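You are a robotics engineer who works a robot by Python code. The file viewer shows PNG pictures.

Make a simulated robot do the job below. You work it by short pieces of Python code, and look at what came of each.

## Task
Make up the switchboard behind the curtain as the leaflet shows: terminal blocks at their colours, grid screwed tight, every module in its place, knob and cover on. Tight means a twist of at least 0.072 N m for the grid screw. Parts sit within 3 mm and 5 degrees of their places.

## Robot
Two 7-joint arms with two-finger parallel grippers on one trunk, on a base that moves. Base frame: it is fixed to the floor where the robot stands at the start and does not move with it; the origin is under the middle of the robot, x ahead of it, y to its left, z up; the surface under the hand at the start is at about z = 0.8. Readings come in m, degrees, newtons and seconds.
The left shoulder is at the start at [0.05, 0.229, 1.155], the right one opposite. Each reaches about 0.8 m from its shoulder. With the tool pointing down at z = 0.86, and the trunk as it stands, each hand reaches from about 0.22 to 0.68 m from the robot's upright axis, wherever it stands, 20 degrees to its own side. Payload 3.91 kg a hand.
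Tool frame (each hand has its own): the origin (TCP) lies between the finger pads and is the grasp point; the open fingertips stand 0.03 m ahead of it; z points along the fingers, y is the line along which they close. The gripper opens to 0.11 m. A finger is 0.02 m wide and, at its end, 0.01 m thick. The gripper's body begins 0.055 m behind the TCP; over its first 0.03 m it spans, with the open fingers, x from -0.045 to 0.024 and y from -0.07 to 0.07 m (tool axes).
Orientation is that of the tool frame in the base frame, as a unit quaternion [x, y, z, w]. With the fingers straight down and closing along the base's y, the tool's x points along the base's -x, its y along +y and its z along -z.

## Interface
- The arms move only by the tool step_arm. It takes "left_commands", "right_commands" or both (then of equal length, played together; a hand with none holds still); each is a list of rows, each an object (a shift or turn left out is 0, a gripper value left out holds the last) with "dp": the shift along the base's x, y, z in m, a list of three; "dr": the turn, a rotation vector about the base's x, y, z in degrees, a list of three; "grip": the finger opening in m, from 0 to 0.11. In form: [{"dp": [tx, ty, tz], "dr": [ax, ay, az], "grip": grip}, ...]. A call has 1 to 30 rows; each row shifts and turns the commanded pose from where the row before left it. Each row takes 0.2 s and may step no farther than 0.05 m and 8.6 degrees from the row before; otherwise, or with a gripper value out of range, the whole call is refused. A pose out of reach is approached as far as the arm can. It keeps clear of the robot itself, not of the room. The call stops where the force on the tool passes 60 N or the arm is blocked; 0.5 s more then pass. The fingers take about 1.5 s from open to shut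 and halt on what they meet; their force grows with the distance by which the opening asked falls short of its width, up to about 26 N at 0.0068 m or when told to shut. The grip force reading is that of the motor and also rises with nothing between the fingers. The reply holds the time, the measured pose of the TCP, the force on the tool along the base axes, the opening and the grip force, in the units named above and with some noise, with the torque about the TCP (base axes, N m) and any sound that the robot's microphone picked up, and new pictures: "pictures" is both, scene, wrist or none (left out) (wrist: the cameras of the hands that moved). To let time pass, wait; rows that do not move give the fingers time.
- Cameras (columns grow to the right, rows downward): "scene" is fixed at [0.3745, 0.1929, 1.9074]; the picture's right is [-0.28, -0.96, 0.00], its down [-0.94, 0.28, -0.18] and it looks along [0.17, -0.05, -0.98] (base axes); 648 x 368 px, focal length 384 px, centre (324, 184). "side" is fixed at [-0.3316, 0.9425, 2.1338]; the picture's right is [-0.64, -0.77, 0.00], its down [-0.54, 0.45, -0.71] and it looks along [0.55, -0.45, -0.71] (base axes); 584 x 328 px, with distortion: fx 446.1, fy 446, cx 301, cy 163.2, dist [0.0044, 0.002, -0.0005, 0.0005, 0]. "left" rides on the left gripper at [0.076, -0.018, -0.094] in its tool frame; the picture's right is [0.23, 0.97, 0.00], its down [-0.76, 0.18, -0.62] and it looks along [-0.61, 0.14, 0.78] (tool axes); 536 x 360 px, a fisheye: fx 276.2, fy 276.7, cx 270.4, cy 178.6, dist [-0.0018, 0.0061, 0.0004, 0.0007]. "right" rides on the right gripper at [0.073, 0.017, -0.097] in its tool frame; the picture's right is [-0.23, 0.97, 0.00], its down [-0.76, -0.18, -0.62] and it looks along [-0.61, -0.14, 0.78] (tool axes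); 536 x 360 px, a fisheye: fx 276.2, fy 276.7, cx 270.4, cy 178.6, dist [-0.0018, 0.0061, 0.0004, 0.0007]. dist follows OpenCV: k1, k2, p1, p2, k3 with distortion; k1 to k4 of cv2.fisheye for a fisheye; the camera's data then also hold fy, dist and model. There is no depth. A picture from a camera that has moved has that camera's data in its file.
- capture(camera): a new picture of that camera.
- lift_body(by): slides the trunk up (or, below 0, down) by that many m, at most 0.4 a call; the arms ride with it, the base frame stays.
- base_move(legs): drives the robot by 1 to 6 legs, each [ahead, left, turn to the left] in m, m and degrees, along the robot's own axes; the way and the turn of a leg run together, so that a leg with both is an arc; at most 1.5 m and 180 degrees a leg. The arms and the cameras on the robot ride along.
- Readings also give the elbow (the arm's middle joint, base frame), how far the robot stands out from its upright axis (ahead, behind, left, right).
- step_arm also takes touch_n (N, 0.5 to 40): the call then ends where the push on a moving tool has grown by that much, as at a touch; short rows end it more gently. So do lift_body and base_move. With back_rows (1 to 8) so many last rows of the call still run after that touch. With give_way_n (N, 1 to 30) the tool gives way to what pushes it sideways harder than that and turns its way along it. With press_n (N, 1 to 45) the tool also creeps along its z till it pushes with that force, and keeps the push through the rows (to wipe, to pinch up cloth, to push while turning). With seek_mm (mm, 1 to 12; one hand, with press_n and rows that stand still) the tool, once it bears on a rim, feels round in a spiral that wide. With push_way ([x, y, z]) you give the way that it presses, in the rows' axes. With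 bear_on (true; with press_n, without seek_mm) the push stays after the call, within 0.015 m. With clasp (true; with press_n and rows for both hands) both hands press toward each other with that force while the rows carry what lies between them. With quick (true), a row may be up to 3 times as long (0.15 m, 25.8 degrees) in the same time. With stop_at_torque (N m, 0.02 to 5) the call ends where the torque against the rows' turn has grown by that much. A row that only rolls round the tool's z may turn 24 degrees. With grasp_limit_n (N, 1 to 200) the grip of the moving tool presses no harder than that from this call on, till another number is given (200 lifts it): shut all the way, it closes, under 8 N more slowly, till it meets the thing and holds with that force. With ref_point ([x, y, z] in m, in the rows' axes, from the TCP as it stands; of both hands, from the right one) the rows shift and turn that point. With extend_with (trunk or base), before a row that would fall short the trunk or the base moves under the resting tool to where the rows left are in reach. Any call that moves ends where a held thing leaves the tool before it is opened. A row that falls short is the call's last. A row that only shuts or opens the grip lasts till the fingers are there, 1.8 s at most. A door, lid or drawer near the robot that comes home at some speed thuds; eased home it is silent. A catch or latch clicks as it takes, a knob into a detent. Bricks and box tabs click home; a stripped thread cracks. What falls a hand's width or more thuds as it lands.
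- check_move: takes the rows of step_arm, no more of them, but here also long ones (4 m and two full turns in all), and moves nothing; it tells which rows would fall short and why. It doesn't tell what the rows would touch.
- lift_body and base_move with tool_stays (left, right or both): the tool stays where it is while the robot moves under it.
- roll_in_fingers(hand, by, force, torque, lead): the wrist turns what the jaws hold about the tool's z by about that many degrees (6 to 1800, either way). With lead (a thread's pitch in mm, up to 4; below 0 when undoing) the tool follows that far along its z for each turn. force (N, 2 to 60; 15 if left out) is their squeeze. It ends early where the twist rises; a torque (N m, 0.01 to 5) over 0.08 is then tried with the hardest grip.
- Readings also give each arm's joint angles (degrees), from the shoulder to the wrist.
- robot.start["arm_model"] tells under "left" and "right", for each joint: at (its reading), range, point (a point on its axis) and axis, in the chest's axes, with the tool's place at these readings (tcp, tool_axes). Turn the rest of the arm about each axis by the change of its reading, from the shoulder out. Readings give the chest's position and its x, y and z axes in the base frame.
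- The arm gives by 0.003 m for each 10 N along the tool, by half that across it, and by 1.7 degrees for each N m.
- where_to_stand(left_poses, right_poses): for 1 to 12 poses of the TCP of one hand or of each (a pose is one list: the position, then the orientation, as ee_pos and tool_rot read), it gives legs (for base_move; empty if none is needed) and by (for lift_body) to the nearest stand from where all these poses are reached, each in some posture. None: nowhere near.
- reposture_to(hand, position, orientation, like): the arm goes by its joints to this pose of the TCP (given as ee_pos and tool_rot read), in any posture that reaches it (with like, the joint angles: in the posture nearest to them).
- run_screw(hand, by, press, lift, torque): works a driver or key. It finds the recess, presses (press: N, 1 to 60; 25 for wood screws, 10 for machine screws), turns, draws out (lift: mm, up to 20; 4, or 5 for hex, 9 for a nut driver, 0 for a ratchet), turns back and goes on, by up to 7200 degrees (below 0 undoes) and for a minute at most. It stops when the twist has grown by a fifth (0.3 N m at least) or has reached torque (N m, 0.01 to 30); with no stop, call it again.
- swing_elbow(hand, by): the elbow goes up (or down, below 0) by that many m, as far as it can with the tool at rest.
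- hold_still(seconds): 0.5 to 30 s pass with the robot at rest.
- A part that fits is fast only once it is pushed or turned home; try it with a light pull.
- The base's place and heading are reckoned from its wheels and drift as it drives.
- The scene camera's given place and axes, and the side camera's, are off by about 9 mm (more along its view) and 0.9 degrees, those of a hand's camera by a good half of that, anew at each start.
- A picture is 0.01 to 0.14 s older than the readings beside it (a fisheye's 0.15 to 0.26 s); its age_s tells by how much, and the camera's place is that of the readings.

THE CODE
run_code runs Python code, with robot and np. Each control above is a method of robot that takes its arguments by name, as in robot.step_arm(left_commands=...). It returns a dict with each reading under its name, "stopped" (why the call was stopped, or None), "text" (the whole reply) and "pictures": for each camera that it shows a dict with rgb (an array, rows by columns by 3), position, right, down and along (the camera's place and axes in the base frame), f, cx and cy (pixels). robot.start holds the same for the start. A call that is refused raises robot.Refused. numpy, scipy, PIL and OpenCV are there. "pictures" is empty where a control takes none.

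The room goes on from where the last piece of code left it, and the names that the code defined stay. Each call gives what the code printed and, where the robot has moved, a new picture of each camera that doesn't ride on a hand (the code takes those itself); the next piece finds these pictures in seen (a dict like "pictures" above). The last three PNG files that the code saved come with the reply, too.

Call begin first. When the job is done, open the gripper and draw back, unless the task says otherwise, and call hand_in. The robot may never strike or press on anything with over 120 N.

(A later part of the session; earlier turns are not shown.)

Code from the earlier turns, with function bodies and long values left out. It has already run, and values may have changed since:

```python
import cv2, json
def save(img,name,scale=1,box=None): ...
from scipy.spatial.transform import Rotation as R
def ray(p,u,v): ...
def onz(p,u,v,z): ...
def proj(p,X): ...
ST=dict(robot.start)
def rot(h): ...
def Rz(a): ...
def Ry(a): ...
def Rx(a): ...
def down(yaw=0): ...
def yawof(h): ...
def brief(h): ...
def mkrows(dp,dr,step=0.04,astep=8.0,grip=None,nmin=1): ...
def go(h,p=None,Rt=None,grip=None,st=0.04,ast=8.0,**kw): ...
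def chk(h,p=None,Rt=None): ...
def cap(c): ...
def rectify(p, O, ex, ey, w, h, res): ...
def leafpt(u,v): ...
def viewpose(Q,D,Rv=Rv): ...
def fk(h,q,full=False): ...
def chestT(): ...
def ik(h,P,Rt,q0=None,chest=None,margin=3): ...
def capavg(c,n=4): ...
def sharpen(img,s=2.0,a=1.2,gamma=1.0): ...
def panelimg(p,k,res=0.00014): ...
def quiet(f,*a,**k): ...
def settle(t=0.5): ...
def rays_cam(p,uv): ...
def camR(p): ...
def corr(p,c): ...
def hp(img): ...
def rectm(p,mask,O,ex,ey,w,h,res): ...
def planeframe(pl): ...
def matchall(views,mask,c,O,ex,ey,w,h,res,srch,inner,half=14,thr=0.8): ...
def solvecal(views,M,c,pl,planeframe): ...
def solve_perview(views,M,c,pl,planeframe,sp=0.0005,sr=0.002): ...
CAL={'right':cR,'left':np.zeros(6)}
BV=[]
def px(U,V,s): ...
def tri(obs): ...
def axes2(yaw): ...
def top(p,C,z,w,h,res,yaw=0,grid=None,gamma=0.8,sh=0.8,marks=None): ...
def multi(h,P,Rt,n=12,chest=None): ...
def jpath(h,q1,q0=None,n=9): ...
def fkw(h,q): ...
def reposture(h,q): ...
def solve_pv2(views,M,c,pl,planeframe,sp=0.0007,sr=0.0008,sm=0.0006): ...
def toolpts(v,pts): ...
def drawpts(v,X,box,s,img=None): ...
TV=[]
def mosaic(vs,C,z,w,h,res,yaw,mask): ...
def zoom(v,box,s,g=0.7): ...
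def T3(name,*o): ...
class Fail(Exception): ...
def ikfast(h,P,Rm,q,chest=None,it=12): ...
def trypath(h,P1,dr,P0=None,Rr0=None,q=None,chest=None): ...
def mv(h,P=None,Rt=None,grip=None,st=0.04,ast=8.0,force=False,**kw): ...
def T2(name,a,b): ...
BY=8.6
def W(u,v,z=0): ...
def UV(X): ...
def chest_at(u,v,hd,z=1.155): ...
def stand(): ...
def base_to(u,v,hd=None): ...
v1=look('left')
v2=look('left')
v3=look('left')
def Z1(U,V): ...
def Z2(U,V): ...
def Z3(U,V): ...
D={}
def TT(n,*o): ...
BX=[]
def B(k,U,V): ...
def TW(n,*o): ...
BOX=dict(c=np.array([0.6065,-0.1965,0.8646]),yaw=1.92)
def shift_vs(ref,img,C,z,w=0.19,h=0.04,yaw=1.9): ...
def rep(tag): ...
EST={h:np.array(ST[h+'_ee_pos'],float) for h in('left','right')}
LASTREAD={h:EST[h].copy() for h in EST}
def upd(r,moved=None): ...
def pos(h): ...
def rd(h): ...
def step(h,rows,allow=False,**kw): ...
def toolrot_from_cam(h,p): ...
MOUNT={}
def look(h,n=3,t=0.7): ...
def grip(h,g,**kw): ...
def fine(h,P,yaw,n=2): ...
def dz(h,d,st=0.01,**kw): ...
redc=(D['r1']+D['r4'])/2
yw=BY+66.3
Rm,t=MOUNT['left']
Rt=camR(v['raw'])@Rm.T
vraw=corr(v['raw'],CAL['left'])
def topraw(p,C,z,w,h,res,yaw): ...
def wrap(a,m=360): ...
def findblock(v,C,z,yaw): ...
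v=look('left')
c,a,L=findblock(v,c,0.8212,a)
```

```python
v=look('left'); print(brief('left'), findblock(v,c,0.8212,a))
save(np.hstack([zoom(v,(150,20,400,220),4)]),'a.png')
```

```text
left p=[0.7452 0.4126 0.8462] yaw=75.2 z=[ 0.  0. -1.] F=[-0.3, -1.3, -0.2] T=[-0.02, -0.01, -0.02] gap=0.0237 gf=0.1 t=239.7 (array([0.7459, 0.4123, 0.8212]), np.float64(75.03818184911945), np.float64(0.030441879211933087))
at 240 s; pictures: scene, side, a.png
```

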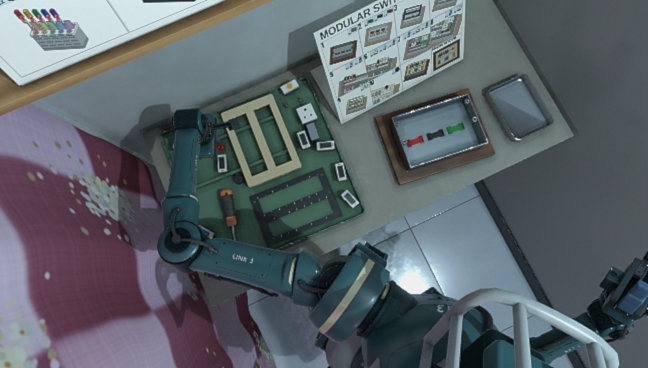

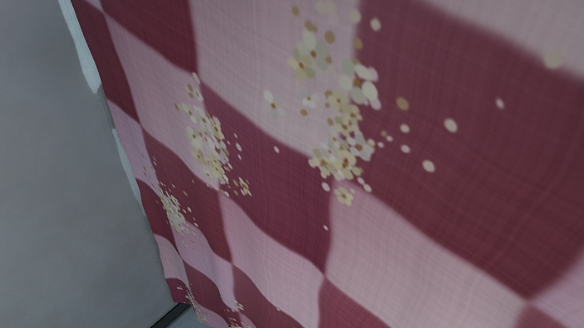

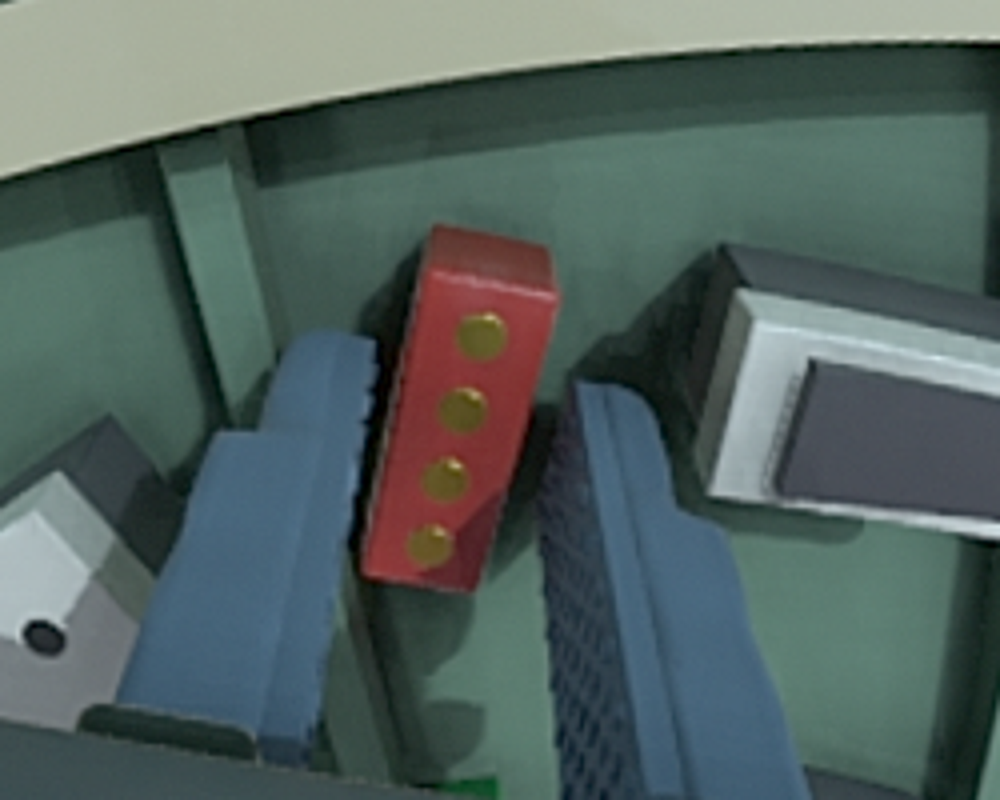

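```python
dz('left',0.002); grip('left',0.019)
a1,a2=axes2(a); c=findblock(look('left'),c,0.8212,a)[0]
P=c-0.002*a1+0.0005*a2
mv('left',[P[0],P[1],0.848],a)
r=mv('left',[P[0],P[1],0.842],a,st=0.003,touch_n=3,allow=True); print(brief('left'))
grip('left',0.0); print(brief('left'))
v=look('left'); cb,ab,L=findblock(v,c,0.8212,a); print(cb,ab,L,pos('left'))
HOLD=dict(top=v['rot'].inv().apply(cb-v['tcp']),yaw=ab-yawof('left')); print(HOLD)
dz('left',0.04); v2_=look('left'); print(brief('left'))
save(np.hstack([zoom(v,(170,20,370,220),3.5),zoom(v2_,(170,20,370,220),3.5)]),'a.png')
```

```text
left p=[0.745  0.4106 0.8419] yaw=75.1 z=[-0.002 -0.001 -1.   ] F=[-1.2, -0.2, 0.2] T=[-0.02, 0.05, 0.02] gap=0.0187 gf=0.0 t=243.4
left p=[0.745  0.4106 0.8419] yaw=75.2 z=[ 0.008 -0.004 -1.   ] F=[-0.1, -0.1, 0.4] T=[0.02, -0.02, -0.01] gap=0.0149 gf=25.7 t=243.9
[0.7457 0.4125 0.8212] 75.06297594187056 0.030576689130442647 [0.745  0.4106 0.8419]
{'top': array([-0.002 ,  0.    ,  0.0207]), 'yaw': np.float64(-0.14452903186624155)}
left p=[0.7445 0.4113 0.8809] yaw=75.2 z=[ 0.008 -0.004 -1.   ] F=[0.0, 0.3, -0.3] T=[0.0, 0.02, 0.01] gap=0.0149 gf=25.6 t=246.6
at 247 s; pictures: scene, side, a.png
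```

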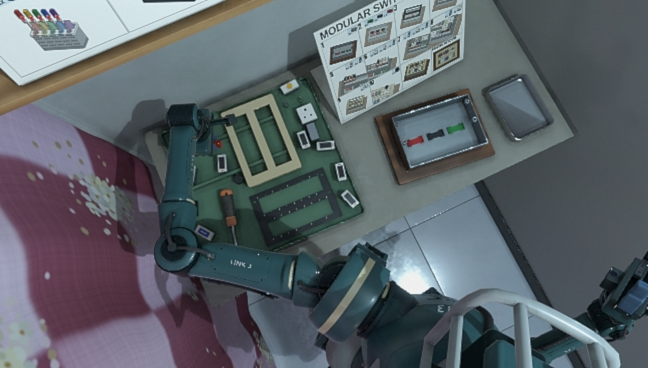

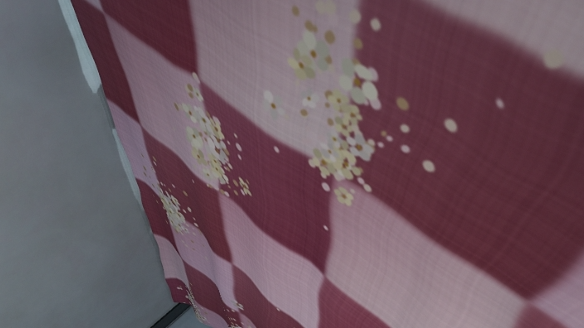

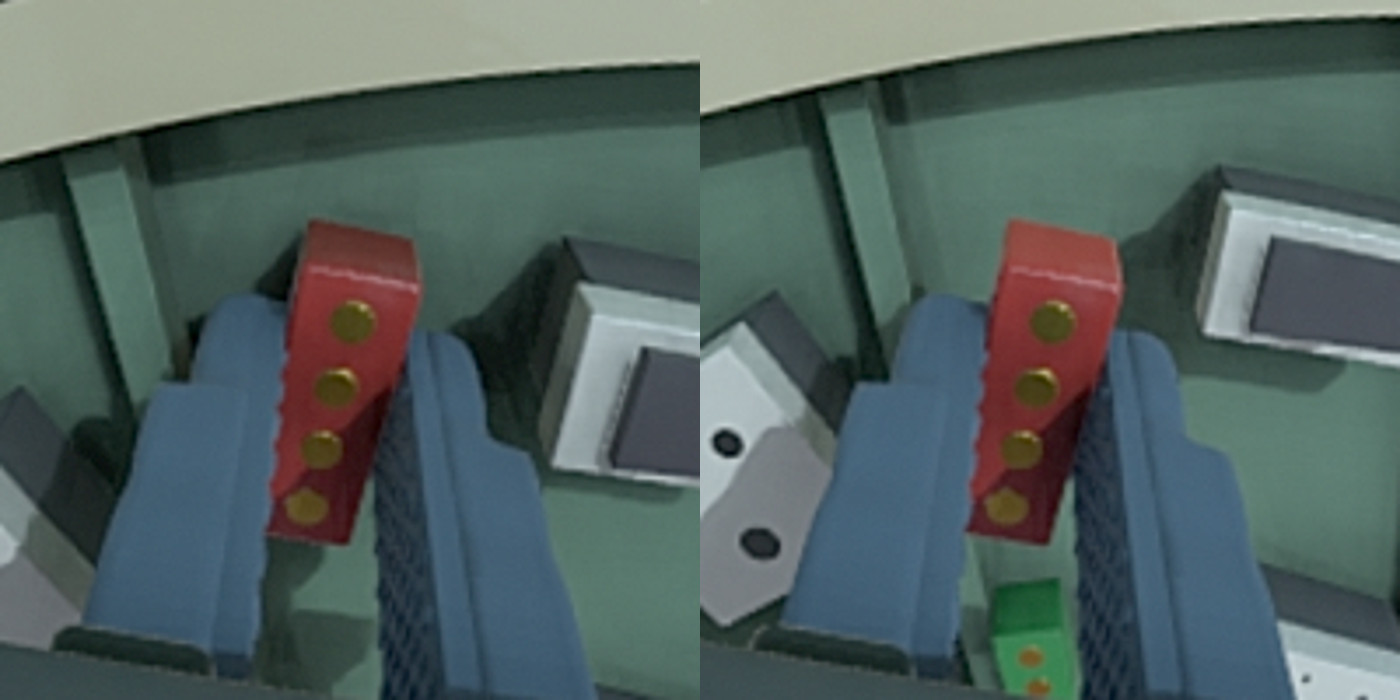

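```python
def camrot(h): return toolrot_from_cam(h,cap(h))
_rotread=rot
ROTC={}
def rot(h):
    key=(ST['time_s'],h)
    if ROTC.get(h,(None,))[0]!=key: ROTC[h]=(key,camrot(h))
    return ROTC[h][1]
print(rot('left').apply([0,0,1]),_rotread('left').apply([0,0,1]))
def boxpt(a,b,z=None):
    a1,a2=axes2(BOX['yaw']); P=BOX['c']+a*a1+b*a2
    if z is not None: P[2]=z
    return P
def findseat(v,b,col):
    C=boxpt(0,b); img,f=topraw(v,C,0.8210,0.060,0.034,0.0002,BOX['yaw']); g=cv2.GaussianBlur(img,(0,0),1.0).astype(float)+4
    if col=='red': m=g[...,0]/g[...,1]>1.45
    elif col=='green': m=g[...,1]/g[...,2]>1.28
    else:
        gr=g.mean(2); bg=np.median(np.r_[gr[:12].ravel(),gr[-12:].ravel()]); fg=np.percentile(gr[65:105,60:240],50); m=gr<(bg+fg)/2
    n,lab,st,cen=cv2.connectedComponentsWithStats(m.astype(np.uint8)); i=1+np.argmax(st[1:,4]); m=lab==i
    (cu,cv_),(w,h),an=cv2.minAreaRect(np.argwhere(m)[:,::-1].astype(np.float32))
    if w<h: w,h=h,w; an+=90
    out=img.copy(); out[cv2.Canny(m.astype(np.uint8)*255,50,100)>0]=(255,255,0)
    return f(cu,cv_),BOX['yaw']-wrap(an,180),(w*0.2,h*0.2),out
mv('left',pos('left')+[0,0,0.09])
mv('left',W(0.68,0.03,0.99),BOX['yaw']+90)
mv('left',boxpt(0,0.062+0.015,0.95),BOX['yaw']+90); fine('left',boxpt(0,0.062-0.005,0.93),BOX['yaw']+90)
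v=look('left'); print(brief('left'))
o=[]
for b,col in((0.062,'red'),(0,'black')):
    c_,an,sz,im_=findseat(v,b,col); print(col,c_-boxpt(0,b),an,sz); o.append(im_)
save(zoom(v,(120,0,420,220),3.5),'a.png'); save(np.vstack(o),'b.png',2)
```

```text
[ 0.0086 -0.0029 -1.    ] [ 0.0081 -0.0039 -1.    ]
left p=[ 0.6044 -0.1395  0.9298] yaw=91.6 z=[-0.     0.006 -1.   ] F=[-0.2, 0.3, 0.3] T=[-0.01, -0.01, -0.05] gap=0.0149 gf=25.7 t=253.9
red [-0.0028  0.0024 -0.0436] 2.271509094238281 (54.954785156250004, 28.314804077148438)
black [ 0.0001 -0.0027 -0.0436] 1.92 (54.400000000000006, 33.800000000000004)
at 254 s; pictures: scene, side, a.png, b.png
```

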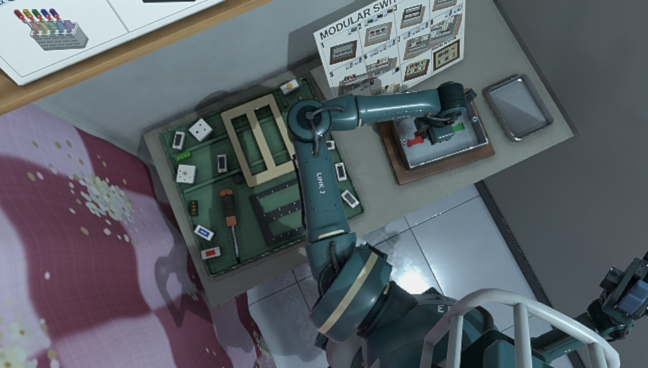

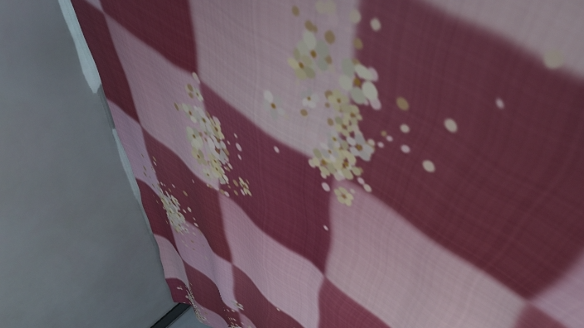

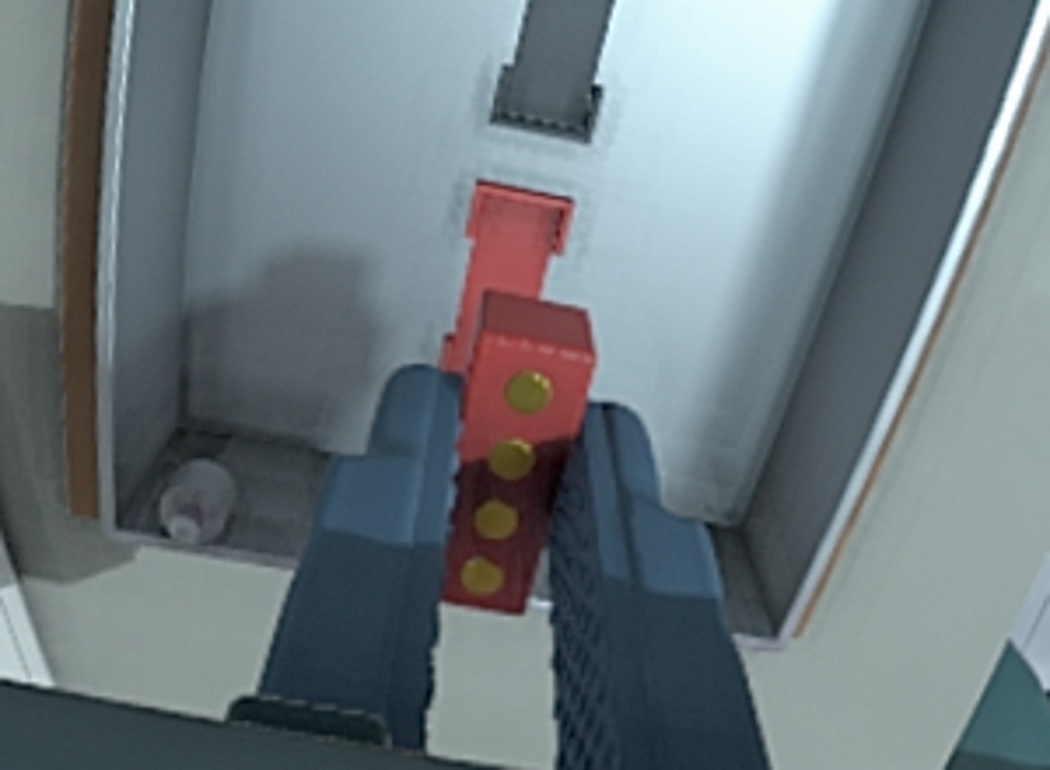

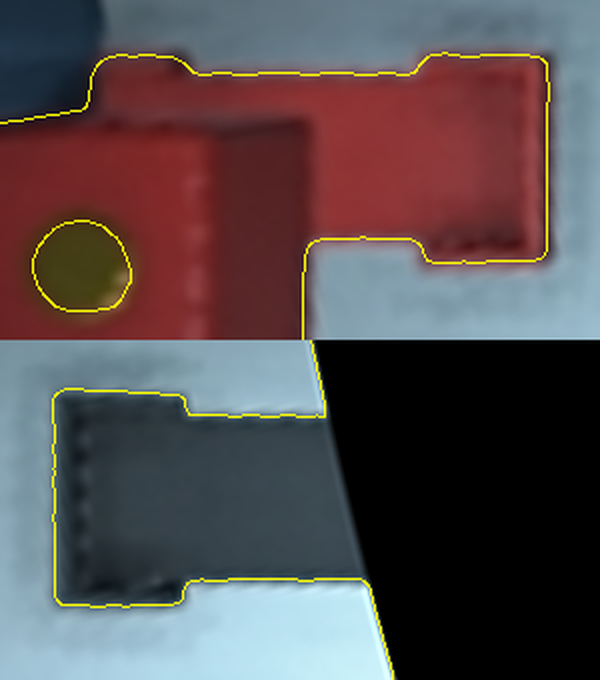

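```python
def tcp_for(Ptarget,yaw,z,hold):
    off=down(yaw).apply(hold['top']); return np.array([Ptarget[0]-off[0],Ptarget[1]-off[1],z])
yw=BOX['yaw']+90-HOLD['yaw']
T=boxpt(0.00115,0.062)
P=tcp_for(T,yw,0.868,HOLD); mv('left',P,yw,st=0.02); fine('left',P,yw)
v=look('left'); print(brief('left'))
i1=top(v,T,0.8210,0.08,0.04,0.0001,BOX['yaw'],grid=0.005)
r=dz('left',-0.014,st=0.002,touch_n=3,allow=True); print(brief('left'))
v=look('left'); print(brief('left'))
save(np.vstack([i1,top(v,T,0.8210,0.08,0.04,0.0001,BOX['yaw'],grid=0.005)]),'a.png'); save(zoom(v,(170,20,370,220),3.5),'b.png')
```

```text
left p=[ 0.6056 -0.1365  0.8681] yaw=92.0 z=[-0.004 -0.002 -1.   ] F=[0.4, 0.0, -1.6] T=[-0.03, 0.01, -0.01] gap=0.0149 gf=26.0 t=256.6
  >> stopped in row 4 (left hand): the force on the tool changed by as much as was asked; the commanded pose now lies on the row's line, as far along as the tool got
left p=[ 0.6052 -0.1351  0.8624] yaw=92.1 z=[-0.005 -0.001 -1.   ] F=[-0.1, -0.3, 0.5] T=[0.04, -0.02, -0.02] gap=0.0149 gf=25.8 t=258.0
left p=[ 0.6052 -0.1351  0.8624] yaw=92.1 z=[-0.005 -0.002 -1.   ] F=[0.0, 0.3, -0.2] T=[0.02, 0.0, -0.02] gap=0.0149 gf=26.0 t=258.7
at 259 s; pictures: scene, side, a.png, b.png
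```

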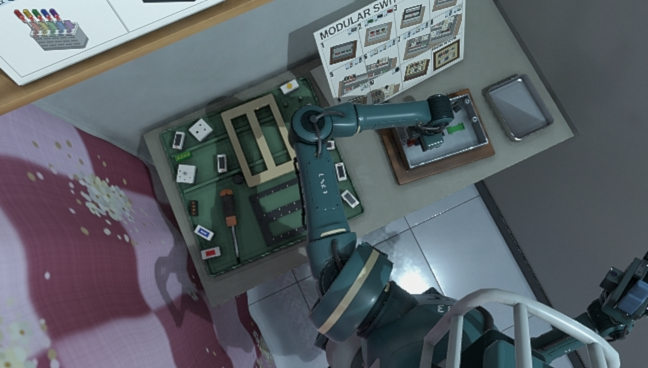

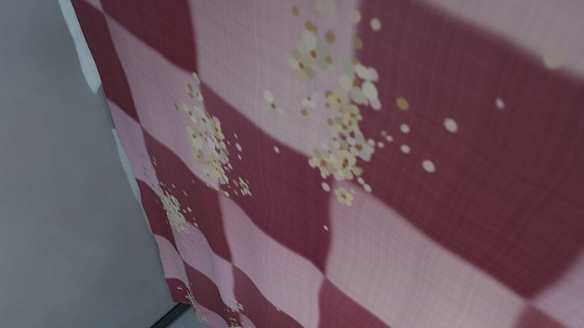

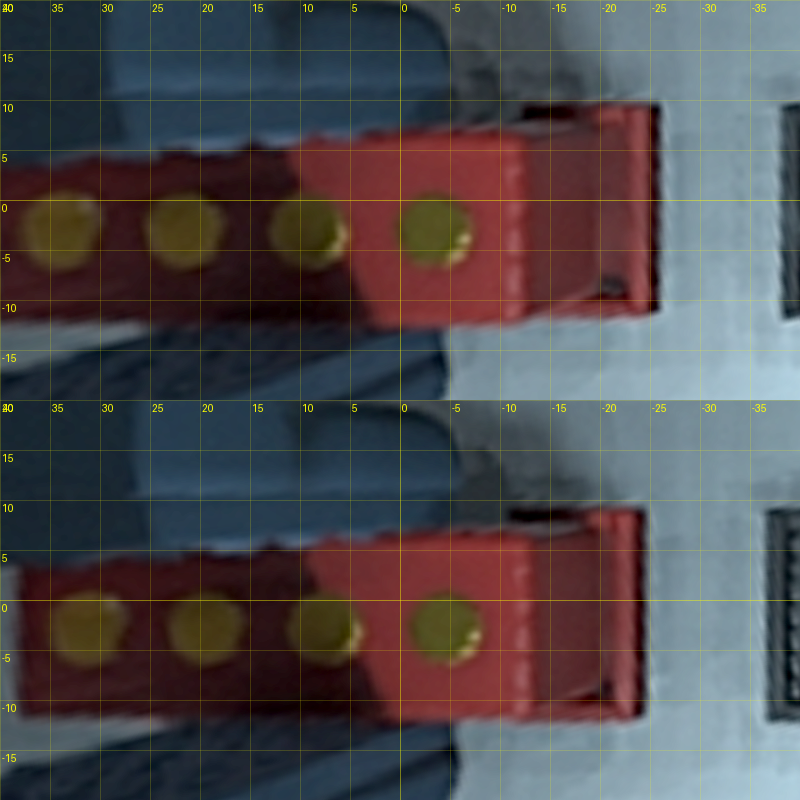

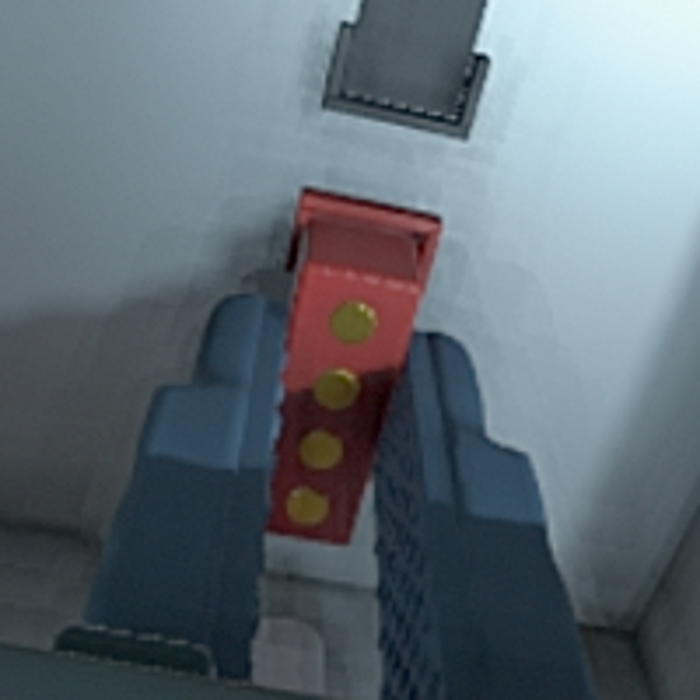

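```python
r=step('left',[{}]*3,press_n=10,seek_mm=2.5,allow=True); print(brief('left'))
v=look('left'); print(brief('left'))
save(np.hstack([zoom(v,(170,20,370,220),3.5)]),'b.png'); print(findblock(v,T,pos('left')[2]-HOLD['top'][2],yw))
```

```text
>> the left tool went since the first touch: [-0.0011, -0.0002, -0.0048]
  >> heard: snap
  >> stopped in row 3 (left hand): it sank and bears again, or is held from two sides; the commanded pose is now the measured one
left p=[ 0.6044 -0.1354  0.859 ] yaw=92.1 z=[ 0.002  0.    -1.   ] F=[-0.3, 0.2, 0.3] T=[-0.03, -0.04, -0.04] gap=0.0149 gf=26.0 t=262.6
left p=[ 0.6044 -0.1354  0.859 ] yaw=92.1 z=[ 0.002  0.    -1.   ] F=[0.2, 0.0, 0.5] T=[-0.05, -0.03, -0.02] gap=0.0149 gf=25.8 t=263.4
(array([ 0.6044, -0.1333,  0.8383]), np.float64(91.9628114313877), np.float64(0.030492123883032213))
at 263 s; pictures: scene, side, b.png
```

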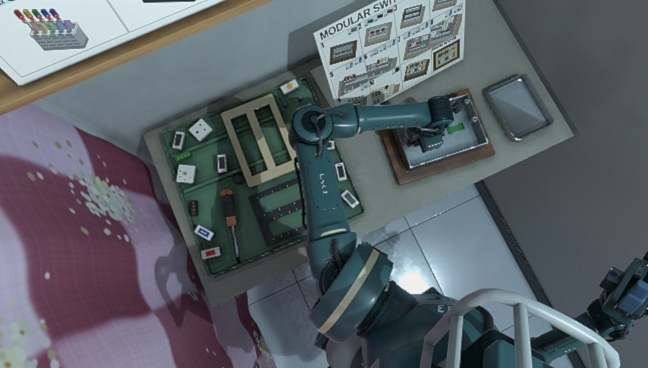

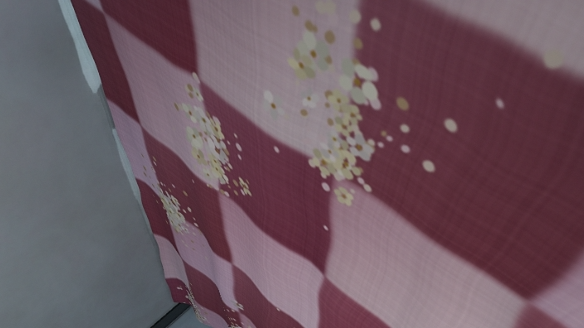

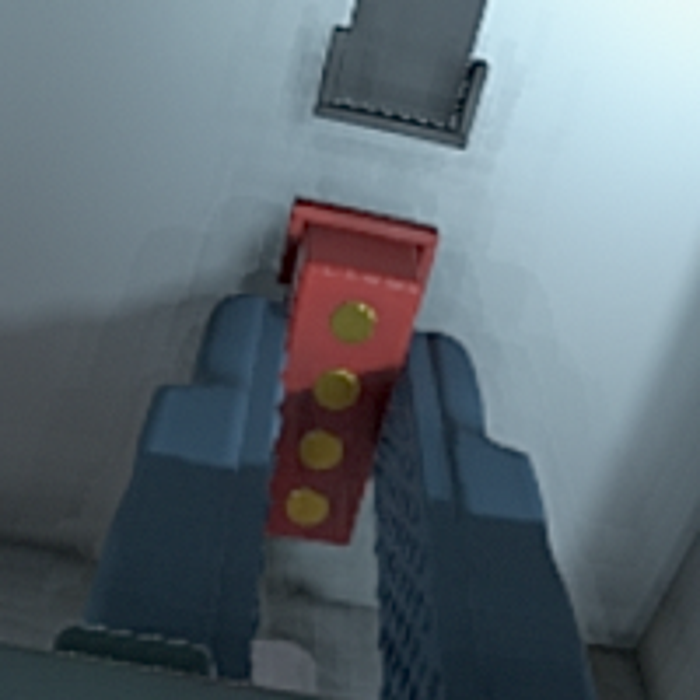

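```python
def meanF(h,t=0.6):
    r=settle(t); return np.array(r.get(h+'_mean force',r[h+'_contact_force']))
z0=pos('left')[2]
r=dz('left',0.003,st=0.001,touch_n=2.5,allow=True); print(brief('left'),meanF('left'))
if r['stopped']:
    grip('left',0.024); dz('left',0.08,st=0.02)
    v=look('left'); save(zoom(v,(120,0,420,220),3),'a.png')
```

```text
>> stopped in row 3 (left hand): the force on the tool changed by as much as was asked; the commanded pose now lies on the row's line, as far along as the tool got
left p=[ 0.6045 -0.1354  0.859 ] yaw=92.1 z=[ 0.001  0.    -1.   ] F=[-0.1, 0.7, -0.5] T=[-0.02, -0.01, 0.01] gap=0.0149 gf=26.4 t=264.5 [-0.49  0.19  0.03]
at 268 s; pictures: scene, side, a.png
```

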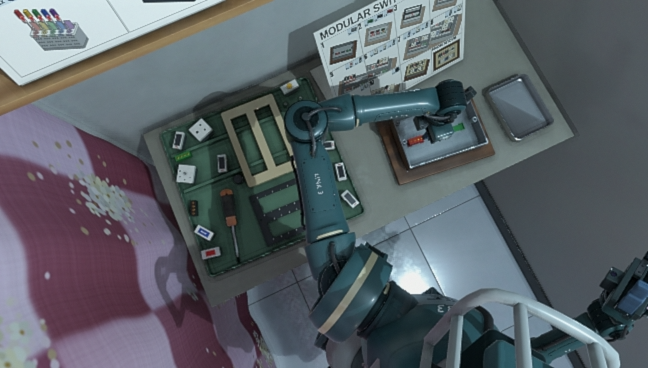

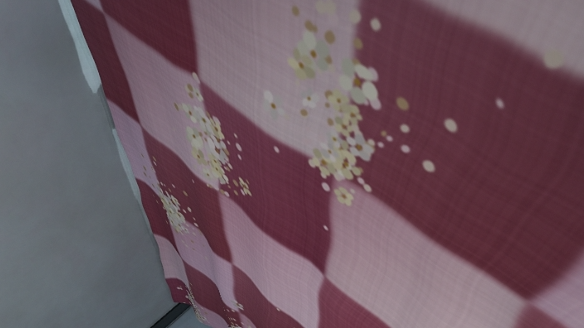

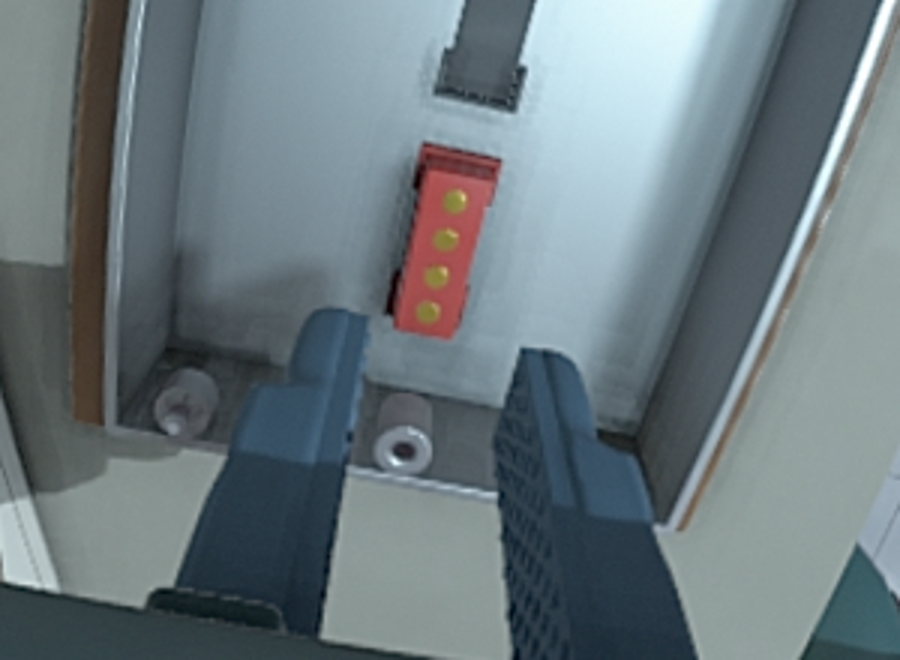

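```python
dz('left',0.05,st=0.04)
mv('left',W(0.70,0.08,0.99),BY+60,grip=0.05)
gc=(D['g1']+D['g4'])/2; yw=BY-1.9
mv('left',[gc[0],gc[1],0.93],BY+30)
print(ST['left_joint angles'],chk('left',[gc[0],gc[1],0.86],down(yw)))
mv('left',[gc[0],gc[1],0.875],yw); print(ST['left_joint angles'],UV(ST['left_elbow']))
v=look('left'); c,a,L=findblock(v,gc,0.8212,yw+90); print(c-gc,a,L)
save(np.hstack([zoom(v,(170,20,370,220),3.5),top(v,c,0.8212,0.1,0.1,0.1/700,a-90,grid=0.01)]),'a.png')
```

```text
[94.0, 118.6, -97.7, 60.9, -89.7, 85.6, -147.1] left hand would fall short: row 4 (row 4: joint 7 at its end (1 is at the shoulder); short by 0.016 m and 8.0 degrees; another posture of the arm reaches the last pose; with extend_with the robot looks for a place from which the rows are in reach)
[59.6, 111.1, -106.6, 57.5, -52.4, 60.6, 172.2] [0.5519 0.3522 1.2006]
[0.0009 0.0008 0.0004] 96.87204022620885 0.03060678703121622
at 283 s; pictures: scene, side, a.png
```

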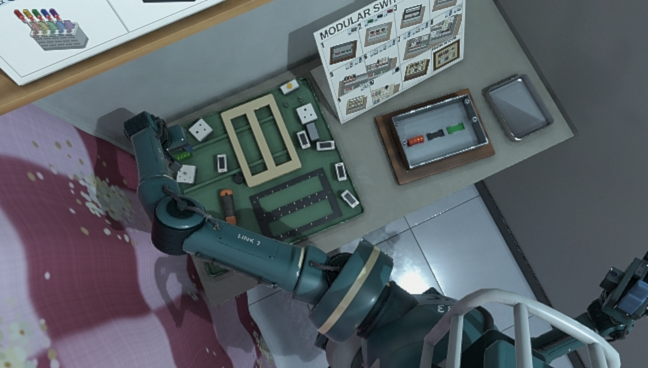

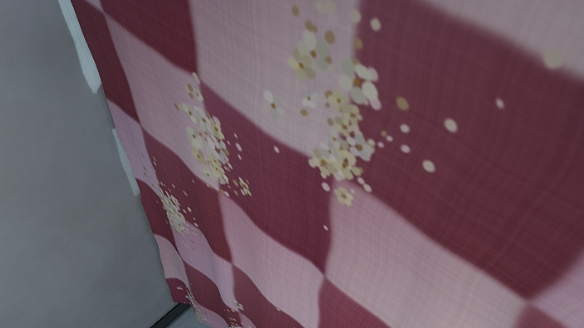

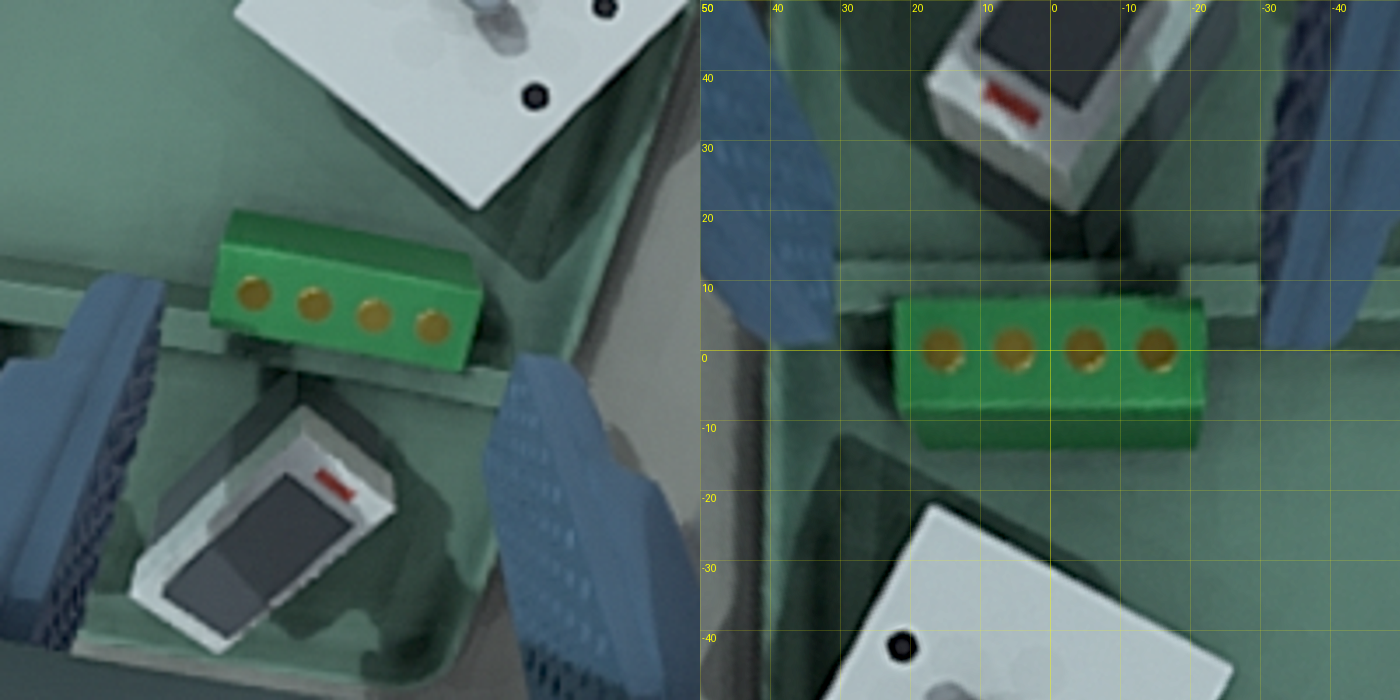

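```python
_mv=mv
def mv(h,P=None,Rt=None,grip=None,st=0.04,ast=8.0,force=False,long=False,**kw):
    P=pos(h) if P is None else np.array(P,float)
    if Rt is None: Rt=rot(h)
    elif not isinstance(Rt,R): Rt=down(Rt)
    dr=(Rt*rot(h).inv()).as_rotvec(); a=np.linalg.norm(dr)
    w,q,els=trypath(h,P,dr) if (a>0.05 or np.linalg.norm(P-pos(h))>0.03) else (0,0,0)
    if long and a>0.1:
        dr2=dr*(a-2*np.pi)/a; w2,q2,els2=trypath(h,P,dr2)
        if w2<2 and (w>2 or abs(q2[6])<abs(q[6])-5): w,q,els,dr=w2,q2,els2,dr2
    if w>2 and not force: raise Fail(f'no path by own IK: err {w:.1f} q {np.round(q)}')
    rows=mkrows(P-pos(h),np.degrees(dr),st,ast,grip); r=None
    while rows:
        r=step(h,rows[:30],**kw); rows=rows[30:]
        if r['stopped']: break
    return r
a1,a2=axes2(a-90); P=c-0.002*a1
mv('left',[P[0],P[1],0.858],a-90,st=0.01)
v=look('left'); c,a,L=findblock(v,c,0.8212,a); P=c-0.002*a1; print(P-pos('left'))
r=mv('left',[P[0],P[1],0.845],a-90,st=0.004,touch_n=3,allow=True); print(brief('left'),ST['left_joint angles'])
v=look('left'); i1=zoom(v,(170,20,370,220),3)
grip('left',0); print(brief('left')); dz('left',0.05)
v=look('left'); save(np.hstack([i1,zoom(v,(170,20,370,220),3)]),'a.png'); print(brief('left'))
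```

```text
[-0.0008  0.0004 -0.0362]
  >> stopped in row 4 (left hand): the force on the tool changed by as much as was asked; the commanded pose now lies on the row's line, as far along as the tool got
left p=[0.7455 0.5119 0.8448] yaw=6.9 z=[ 0.002  0.    -1.   ] F=[0.2, -0.4, 0.5] T=[0.0, -0.02, 0.0] gap=0.0499 gf=0.1 t=286.5 [61.7, 108.6, -113.6, 56.2, -48.7, 56.5, 171.1]
left p=[0.7455 0.5119 0.8448] yaw=7.0 z=[ 0.002  0.    -1.   ] F=[0.4, 0.0, -0.4] T=[-0.01, -0.02, 0.0] gap=0.0431 gf=26.2 t=288.2
left p=[0.7457 0.5119 0.8955] yaw=7.0 z=[ 0.002  0.001 -1.   ] F=[0.6, -0.1, 0.7] T=[-0.01, 0.0, 0.03] gap=0.0431 gf=25.6 t=290.4
at 290 s; pictures: scene, side, a.png
```

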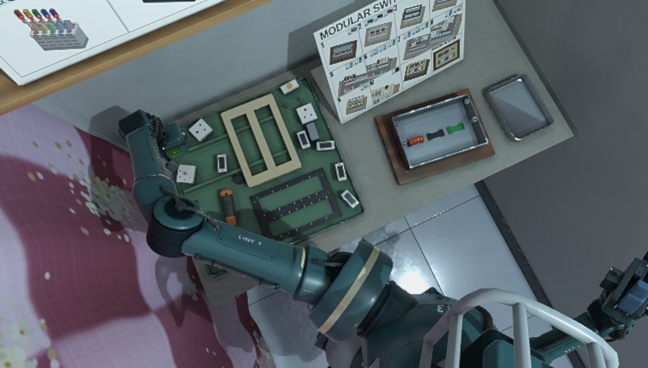

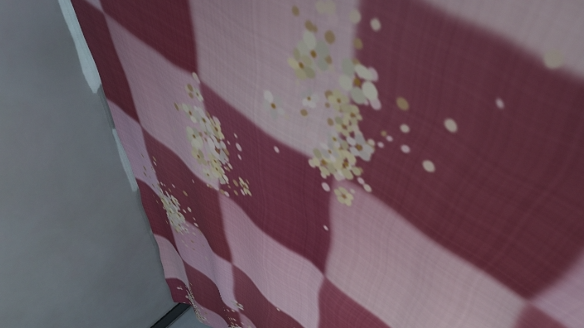

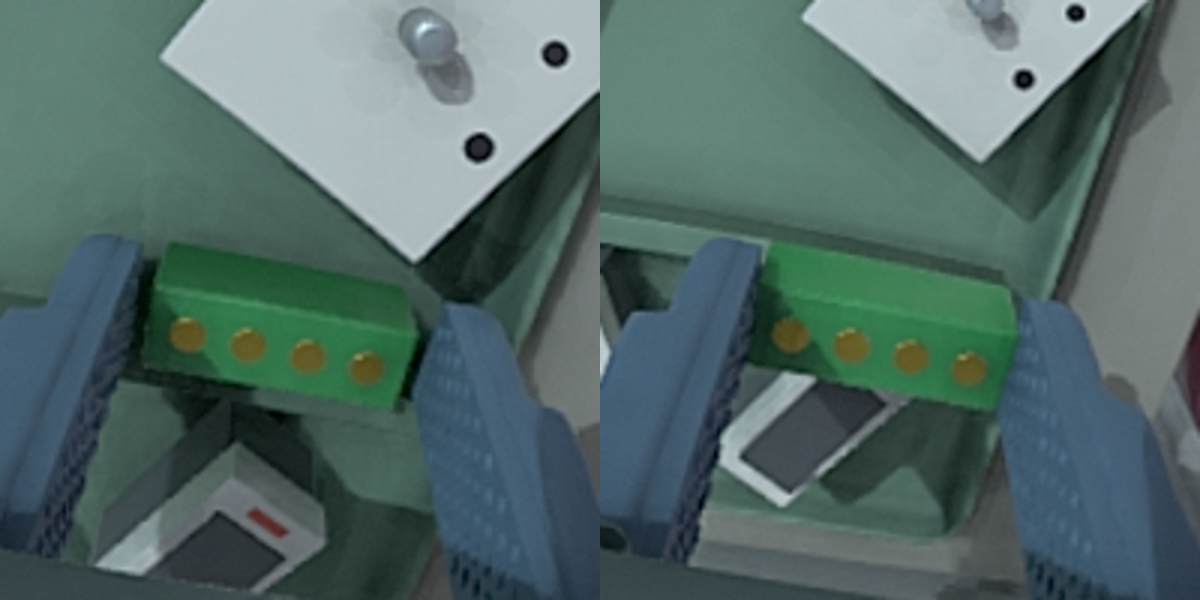

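```python
dz('left',0.05,st=0.03)
mv('left',W(0.76,0.25,0.96),BY-10); print(ST['left_joint angles'])
mv('left',W(0.68,0.05,0.97),BY-100); print(ST['left_joint angles'])
mv('left',W(0.60,-0.085,0.96),BY-180+90-0.0) if False else None
mv('left',W(0.62,-0.06,0.96),BY-180); print(ST['left_joint angles'])
mv('left',W(0.60,-0.085,0.94),BY-270); print(ST['left_joint angles'])
mv('left',W(0.60,-0.085,0.86)); fine('left',W(0.60,-0.085,0.852),BY+90)
r=dz('left',-0.015,st=0.002,touch_n=2.5,allow=True); print(brief('left'))
grip('left',0.055); dz('left',0.04,st=0.02)
v=look('left'); save(zoom(v,(120,0,420,220),3),'a.png')
c,a,L=findblock(v,W(0.60,-0.085),0.8187,BY); print(UV(c),a,L)
```

```text
[2.1, 133.3, -70.0, 95.6, -24.6, 42.9, 173.1]
[-4.1, 136.7, -36.0, 117.5, -49.9, 42.2, 134.8]
[-21.0, 128.1, -2.3, 119.4, -66.2, 51.5, 87.5]
[-32.5, 122.4, 12.3, 119.5, -75.6, 56.8, 8.3]
  >> stopped in row 8 (left hand): the force on the tool changed by as much as was asked; the commanded pose now lies on the row's line, as far along as the tool got
left p=[0.604  0.0053 0.8404] yaw=98.4 z=[ 0.002 -0.001 -1.   ] F=[0.0, 1.1, 0.1] T=[0.01, -0.05, 0.0] gap=0.0431 gf=25.7 t=305.0
[ 0.5986 -0.0839  0.8187] 7.773220002483788 0.030053060546806787
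at 307 s; pictures: scene, side, a.png
```

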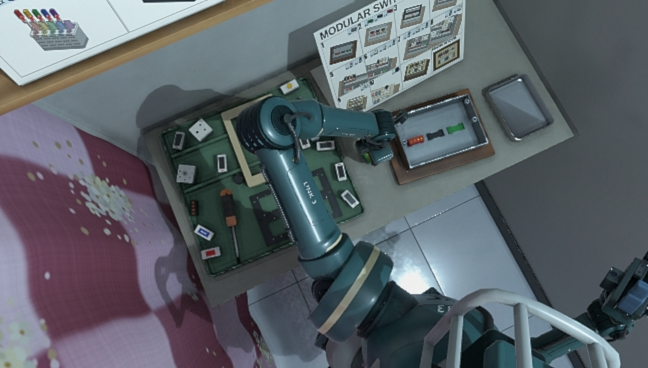

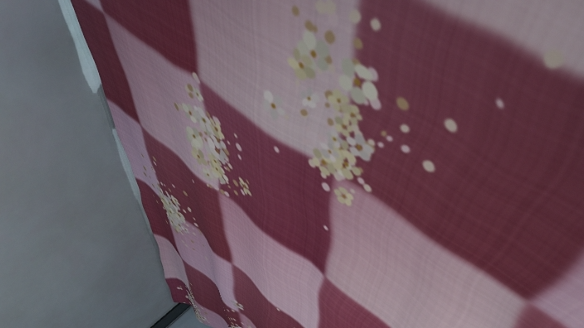

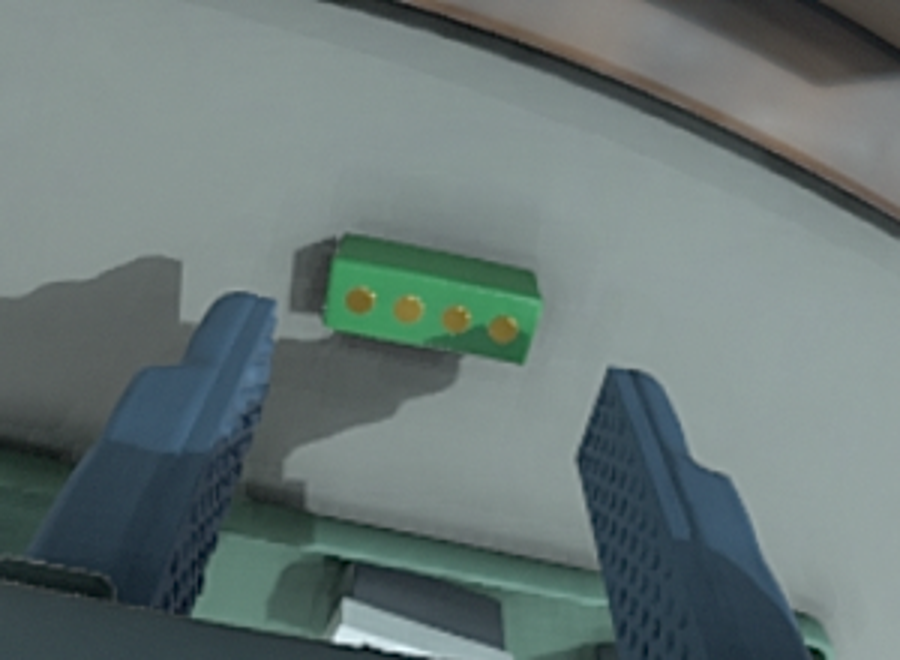

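```python
mv('left',W(0.62,-0.085,0.96))
def swing(h,by):
    r=upd(robot.swing_elbow(hand=h,by=by)); print(r['stopped'],ST[h+'_joint angles'],UV(ST[h+'_elbow'])); return r
print(UV(ST['left_elbow']))
swing('left',-0.15); swing('left',-0.1)
```

```text
[0.6118 0.1791 1.2887]
None [-63.7, 102.4, 59.6, 116.1, -87.2, 83.4, 6.9] [0.6359 0.2104 1.1854]
None [-63.6, 102.4, 59.4, 116.1, -87.2, 83.3, 6.9] [0.6359 0.2104 1.1854]
at 310 s; pictures: scene, side
```

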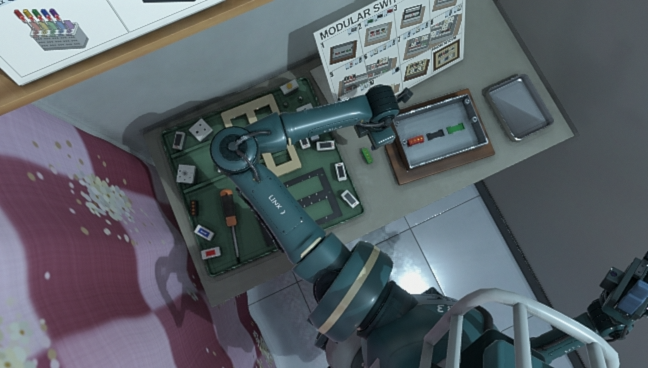

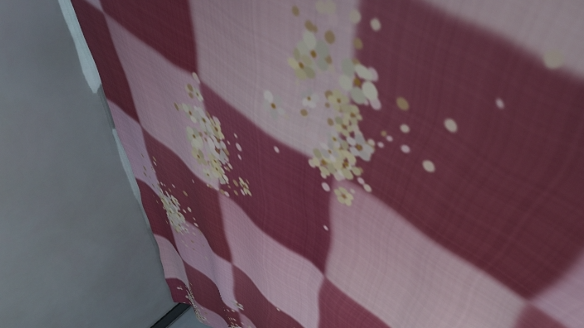

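```python
dz('left',0.04,st=0.04)
def rebranch(h,like):
    P=pos(h); Rt=rot(h); q,err=ik(h,P,Rt,like); print(np.round(q),round(err,2))
    q0=np.array(ST[h+'_joint angles']); dev=max(np.linalg.norm(fkw(h,q0+(q-q0)*t)[0]-P) for t in np.linspace(0,1,11)); lo=min(fkw(h,q0+(q-q0)*t)[0][2] for t in np.linspace(0,1,11))
    print('max deviation',dev,'lowest',lo)
    if dev>0.1 or lo<0.93: raise Fail('too wide')
    r=upd(robot.reposture_to(hand=h,position=[float(x) for x in P],orientation=[float(x) for x in Rt.as_quat()],like=[float(x) for x in q])); print(r['stopped'],ST[h+'_joint angles'],UV(ST[h+'_elbow']))
rebranch('left',[92,78,-92,116,-88,90,7])
```

```text
[ 95.  79. -90. 116. -87.  94.   7.] 0.0
max deviation 0.06315686327599714 lowest 0.984590670365591
None [85.8, 78.8, -79.6, 115.9, -88.0, 96.1, 7.3] [0.6378 0.2117 1.1562]
at 316 s; pictures: scene, side
```

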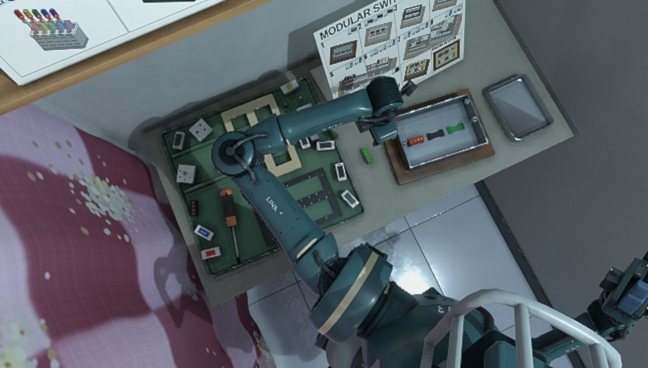

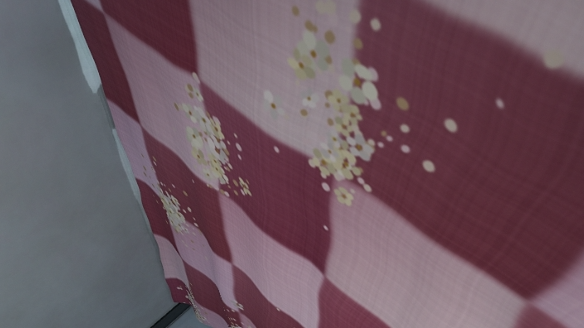

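```python
def pickblock(c,a,ztop,opn=0.026):
    mv('left',[c[0],c[1],ztop+0.065],a,grip=opn,st=0.03)
    c,a,L=findblock(look('left'),c,ztop,a)
    fine('left',[c[0],c[1],ztop+0.04],a)
    c,a,L=findblock(look('left'),c,ztop,a); print(c-pos('left'),L)
    mv('left',[c[0],c[1],ztop+0.0207],a,st=0.005,touch_n=3)
    grip('left',0); v=look('left'); cb,ab,L=findblock(v,c,ztop,a)
    H=dict(top=v['rot'].inv().apply(cb-v['tcp']),yaw=wrap(ab-yawof('left'))); print(H,L,brief('left'))
    dz('left',0.05,st=0.025); return H
HOLD=pickblock(c,a,0.8172)
dz('left',0.07,st=0.04)
yw=BOX['yaw']+90-HOLD['yaw']
mv('left',boxpt(0.001,-0.062+0.03,0.95),yw); fine('left',boxpt(0.001,-0.062+0.022,0.915),yw)
v=look('left'); print(brief('left'))
save(top(v,boxpt(0,-0.062),0.8210,0.08,0.04,0.0001,BOX['yaw'],grid=0.005),'a.png'); save(zoom(v,(120,0,420,220),3),'b.png')
```

```text
[ 0.0003 -0.0003 -0.0405] 0.030377246815087577
{'top': array([ 0.0004, -0.0002,  0.0211]), 'yaw': np.float64(-0.09743998501446072)} 0.03052920802906489 left p=[0.6038 0.0063 0.8383] yaw=7.7 z=[-0.002 -0.001 -1.   ] F=[0.0, 0.1, 0.7] T=[-0.01, -0.01, -0.03] gap=0.0149 gf=26.1 t=324.4
left p=[ 0.6084 -0.2368  0.9155] yaw=91.9 z=[-0.001 -0.003 -1.   ] F=[-0.4, -0.7, -0.3] T=[0.01, 0.01, -0.03] gap=0.0149 gf=25.9 t=330.7
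at 331 s; pictures: scene, side, a.png, b.png
```

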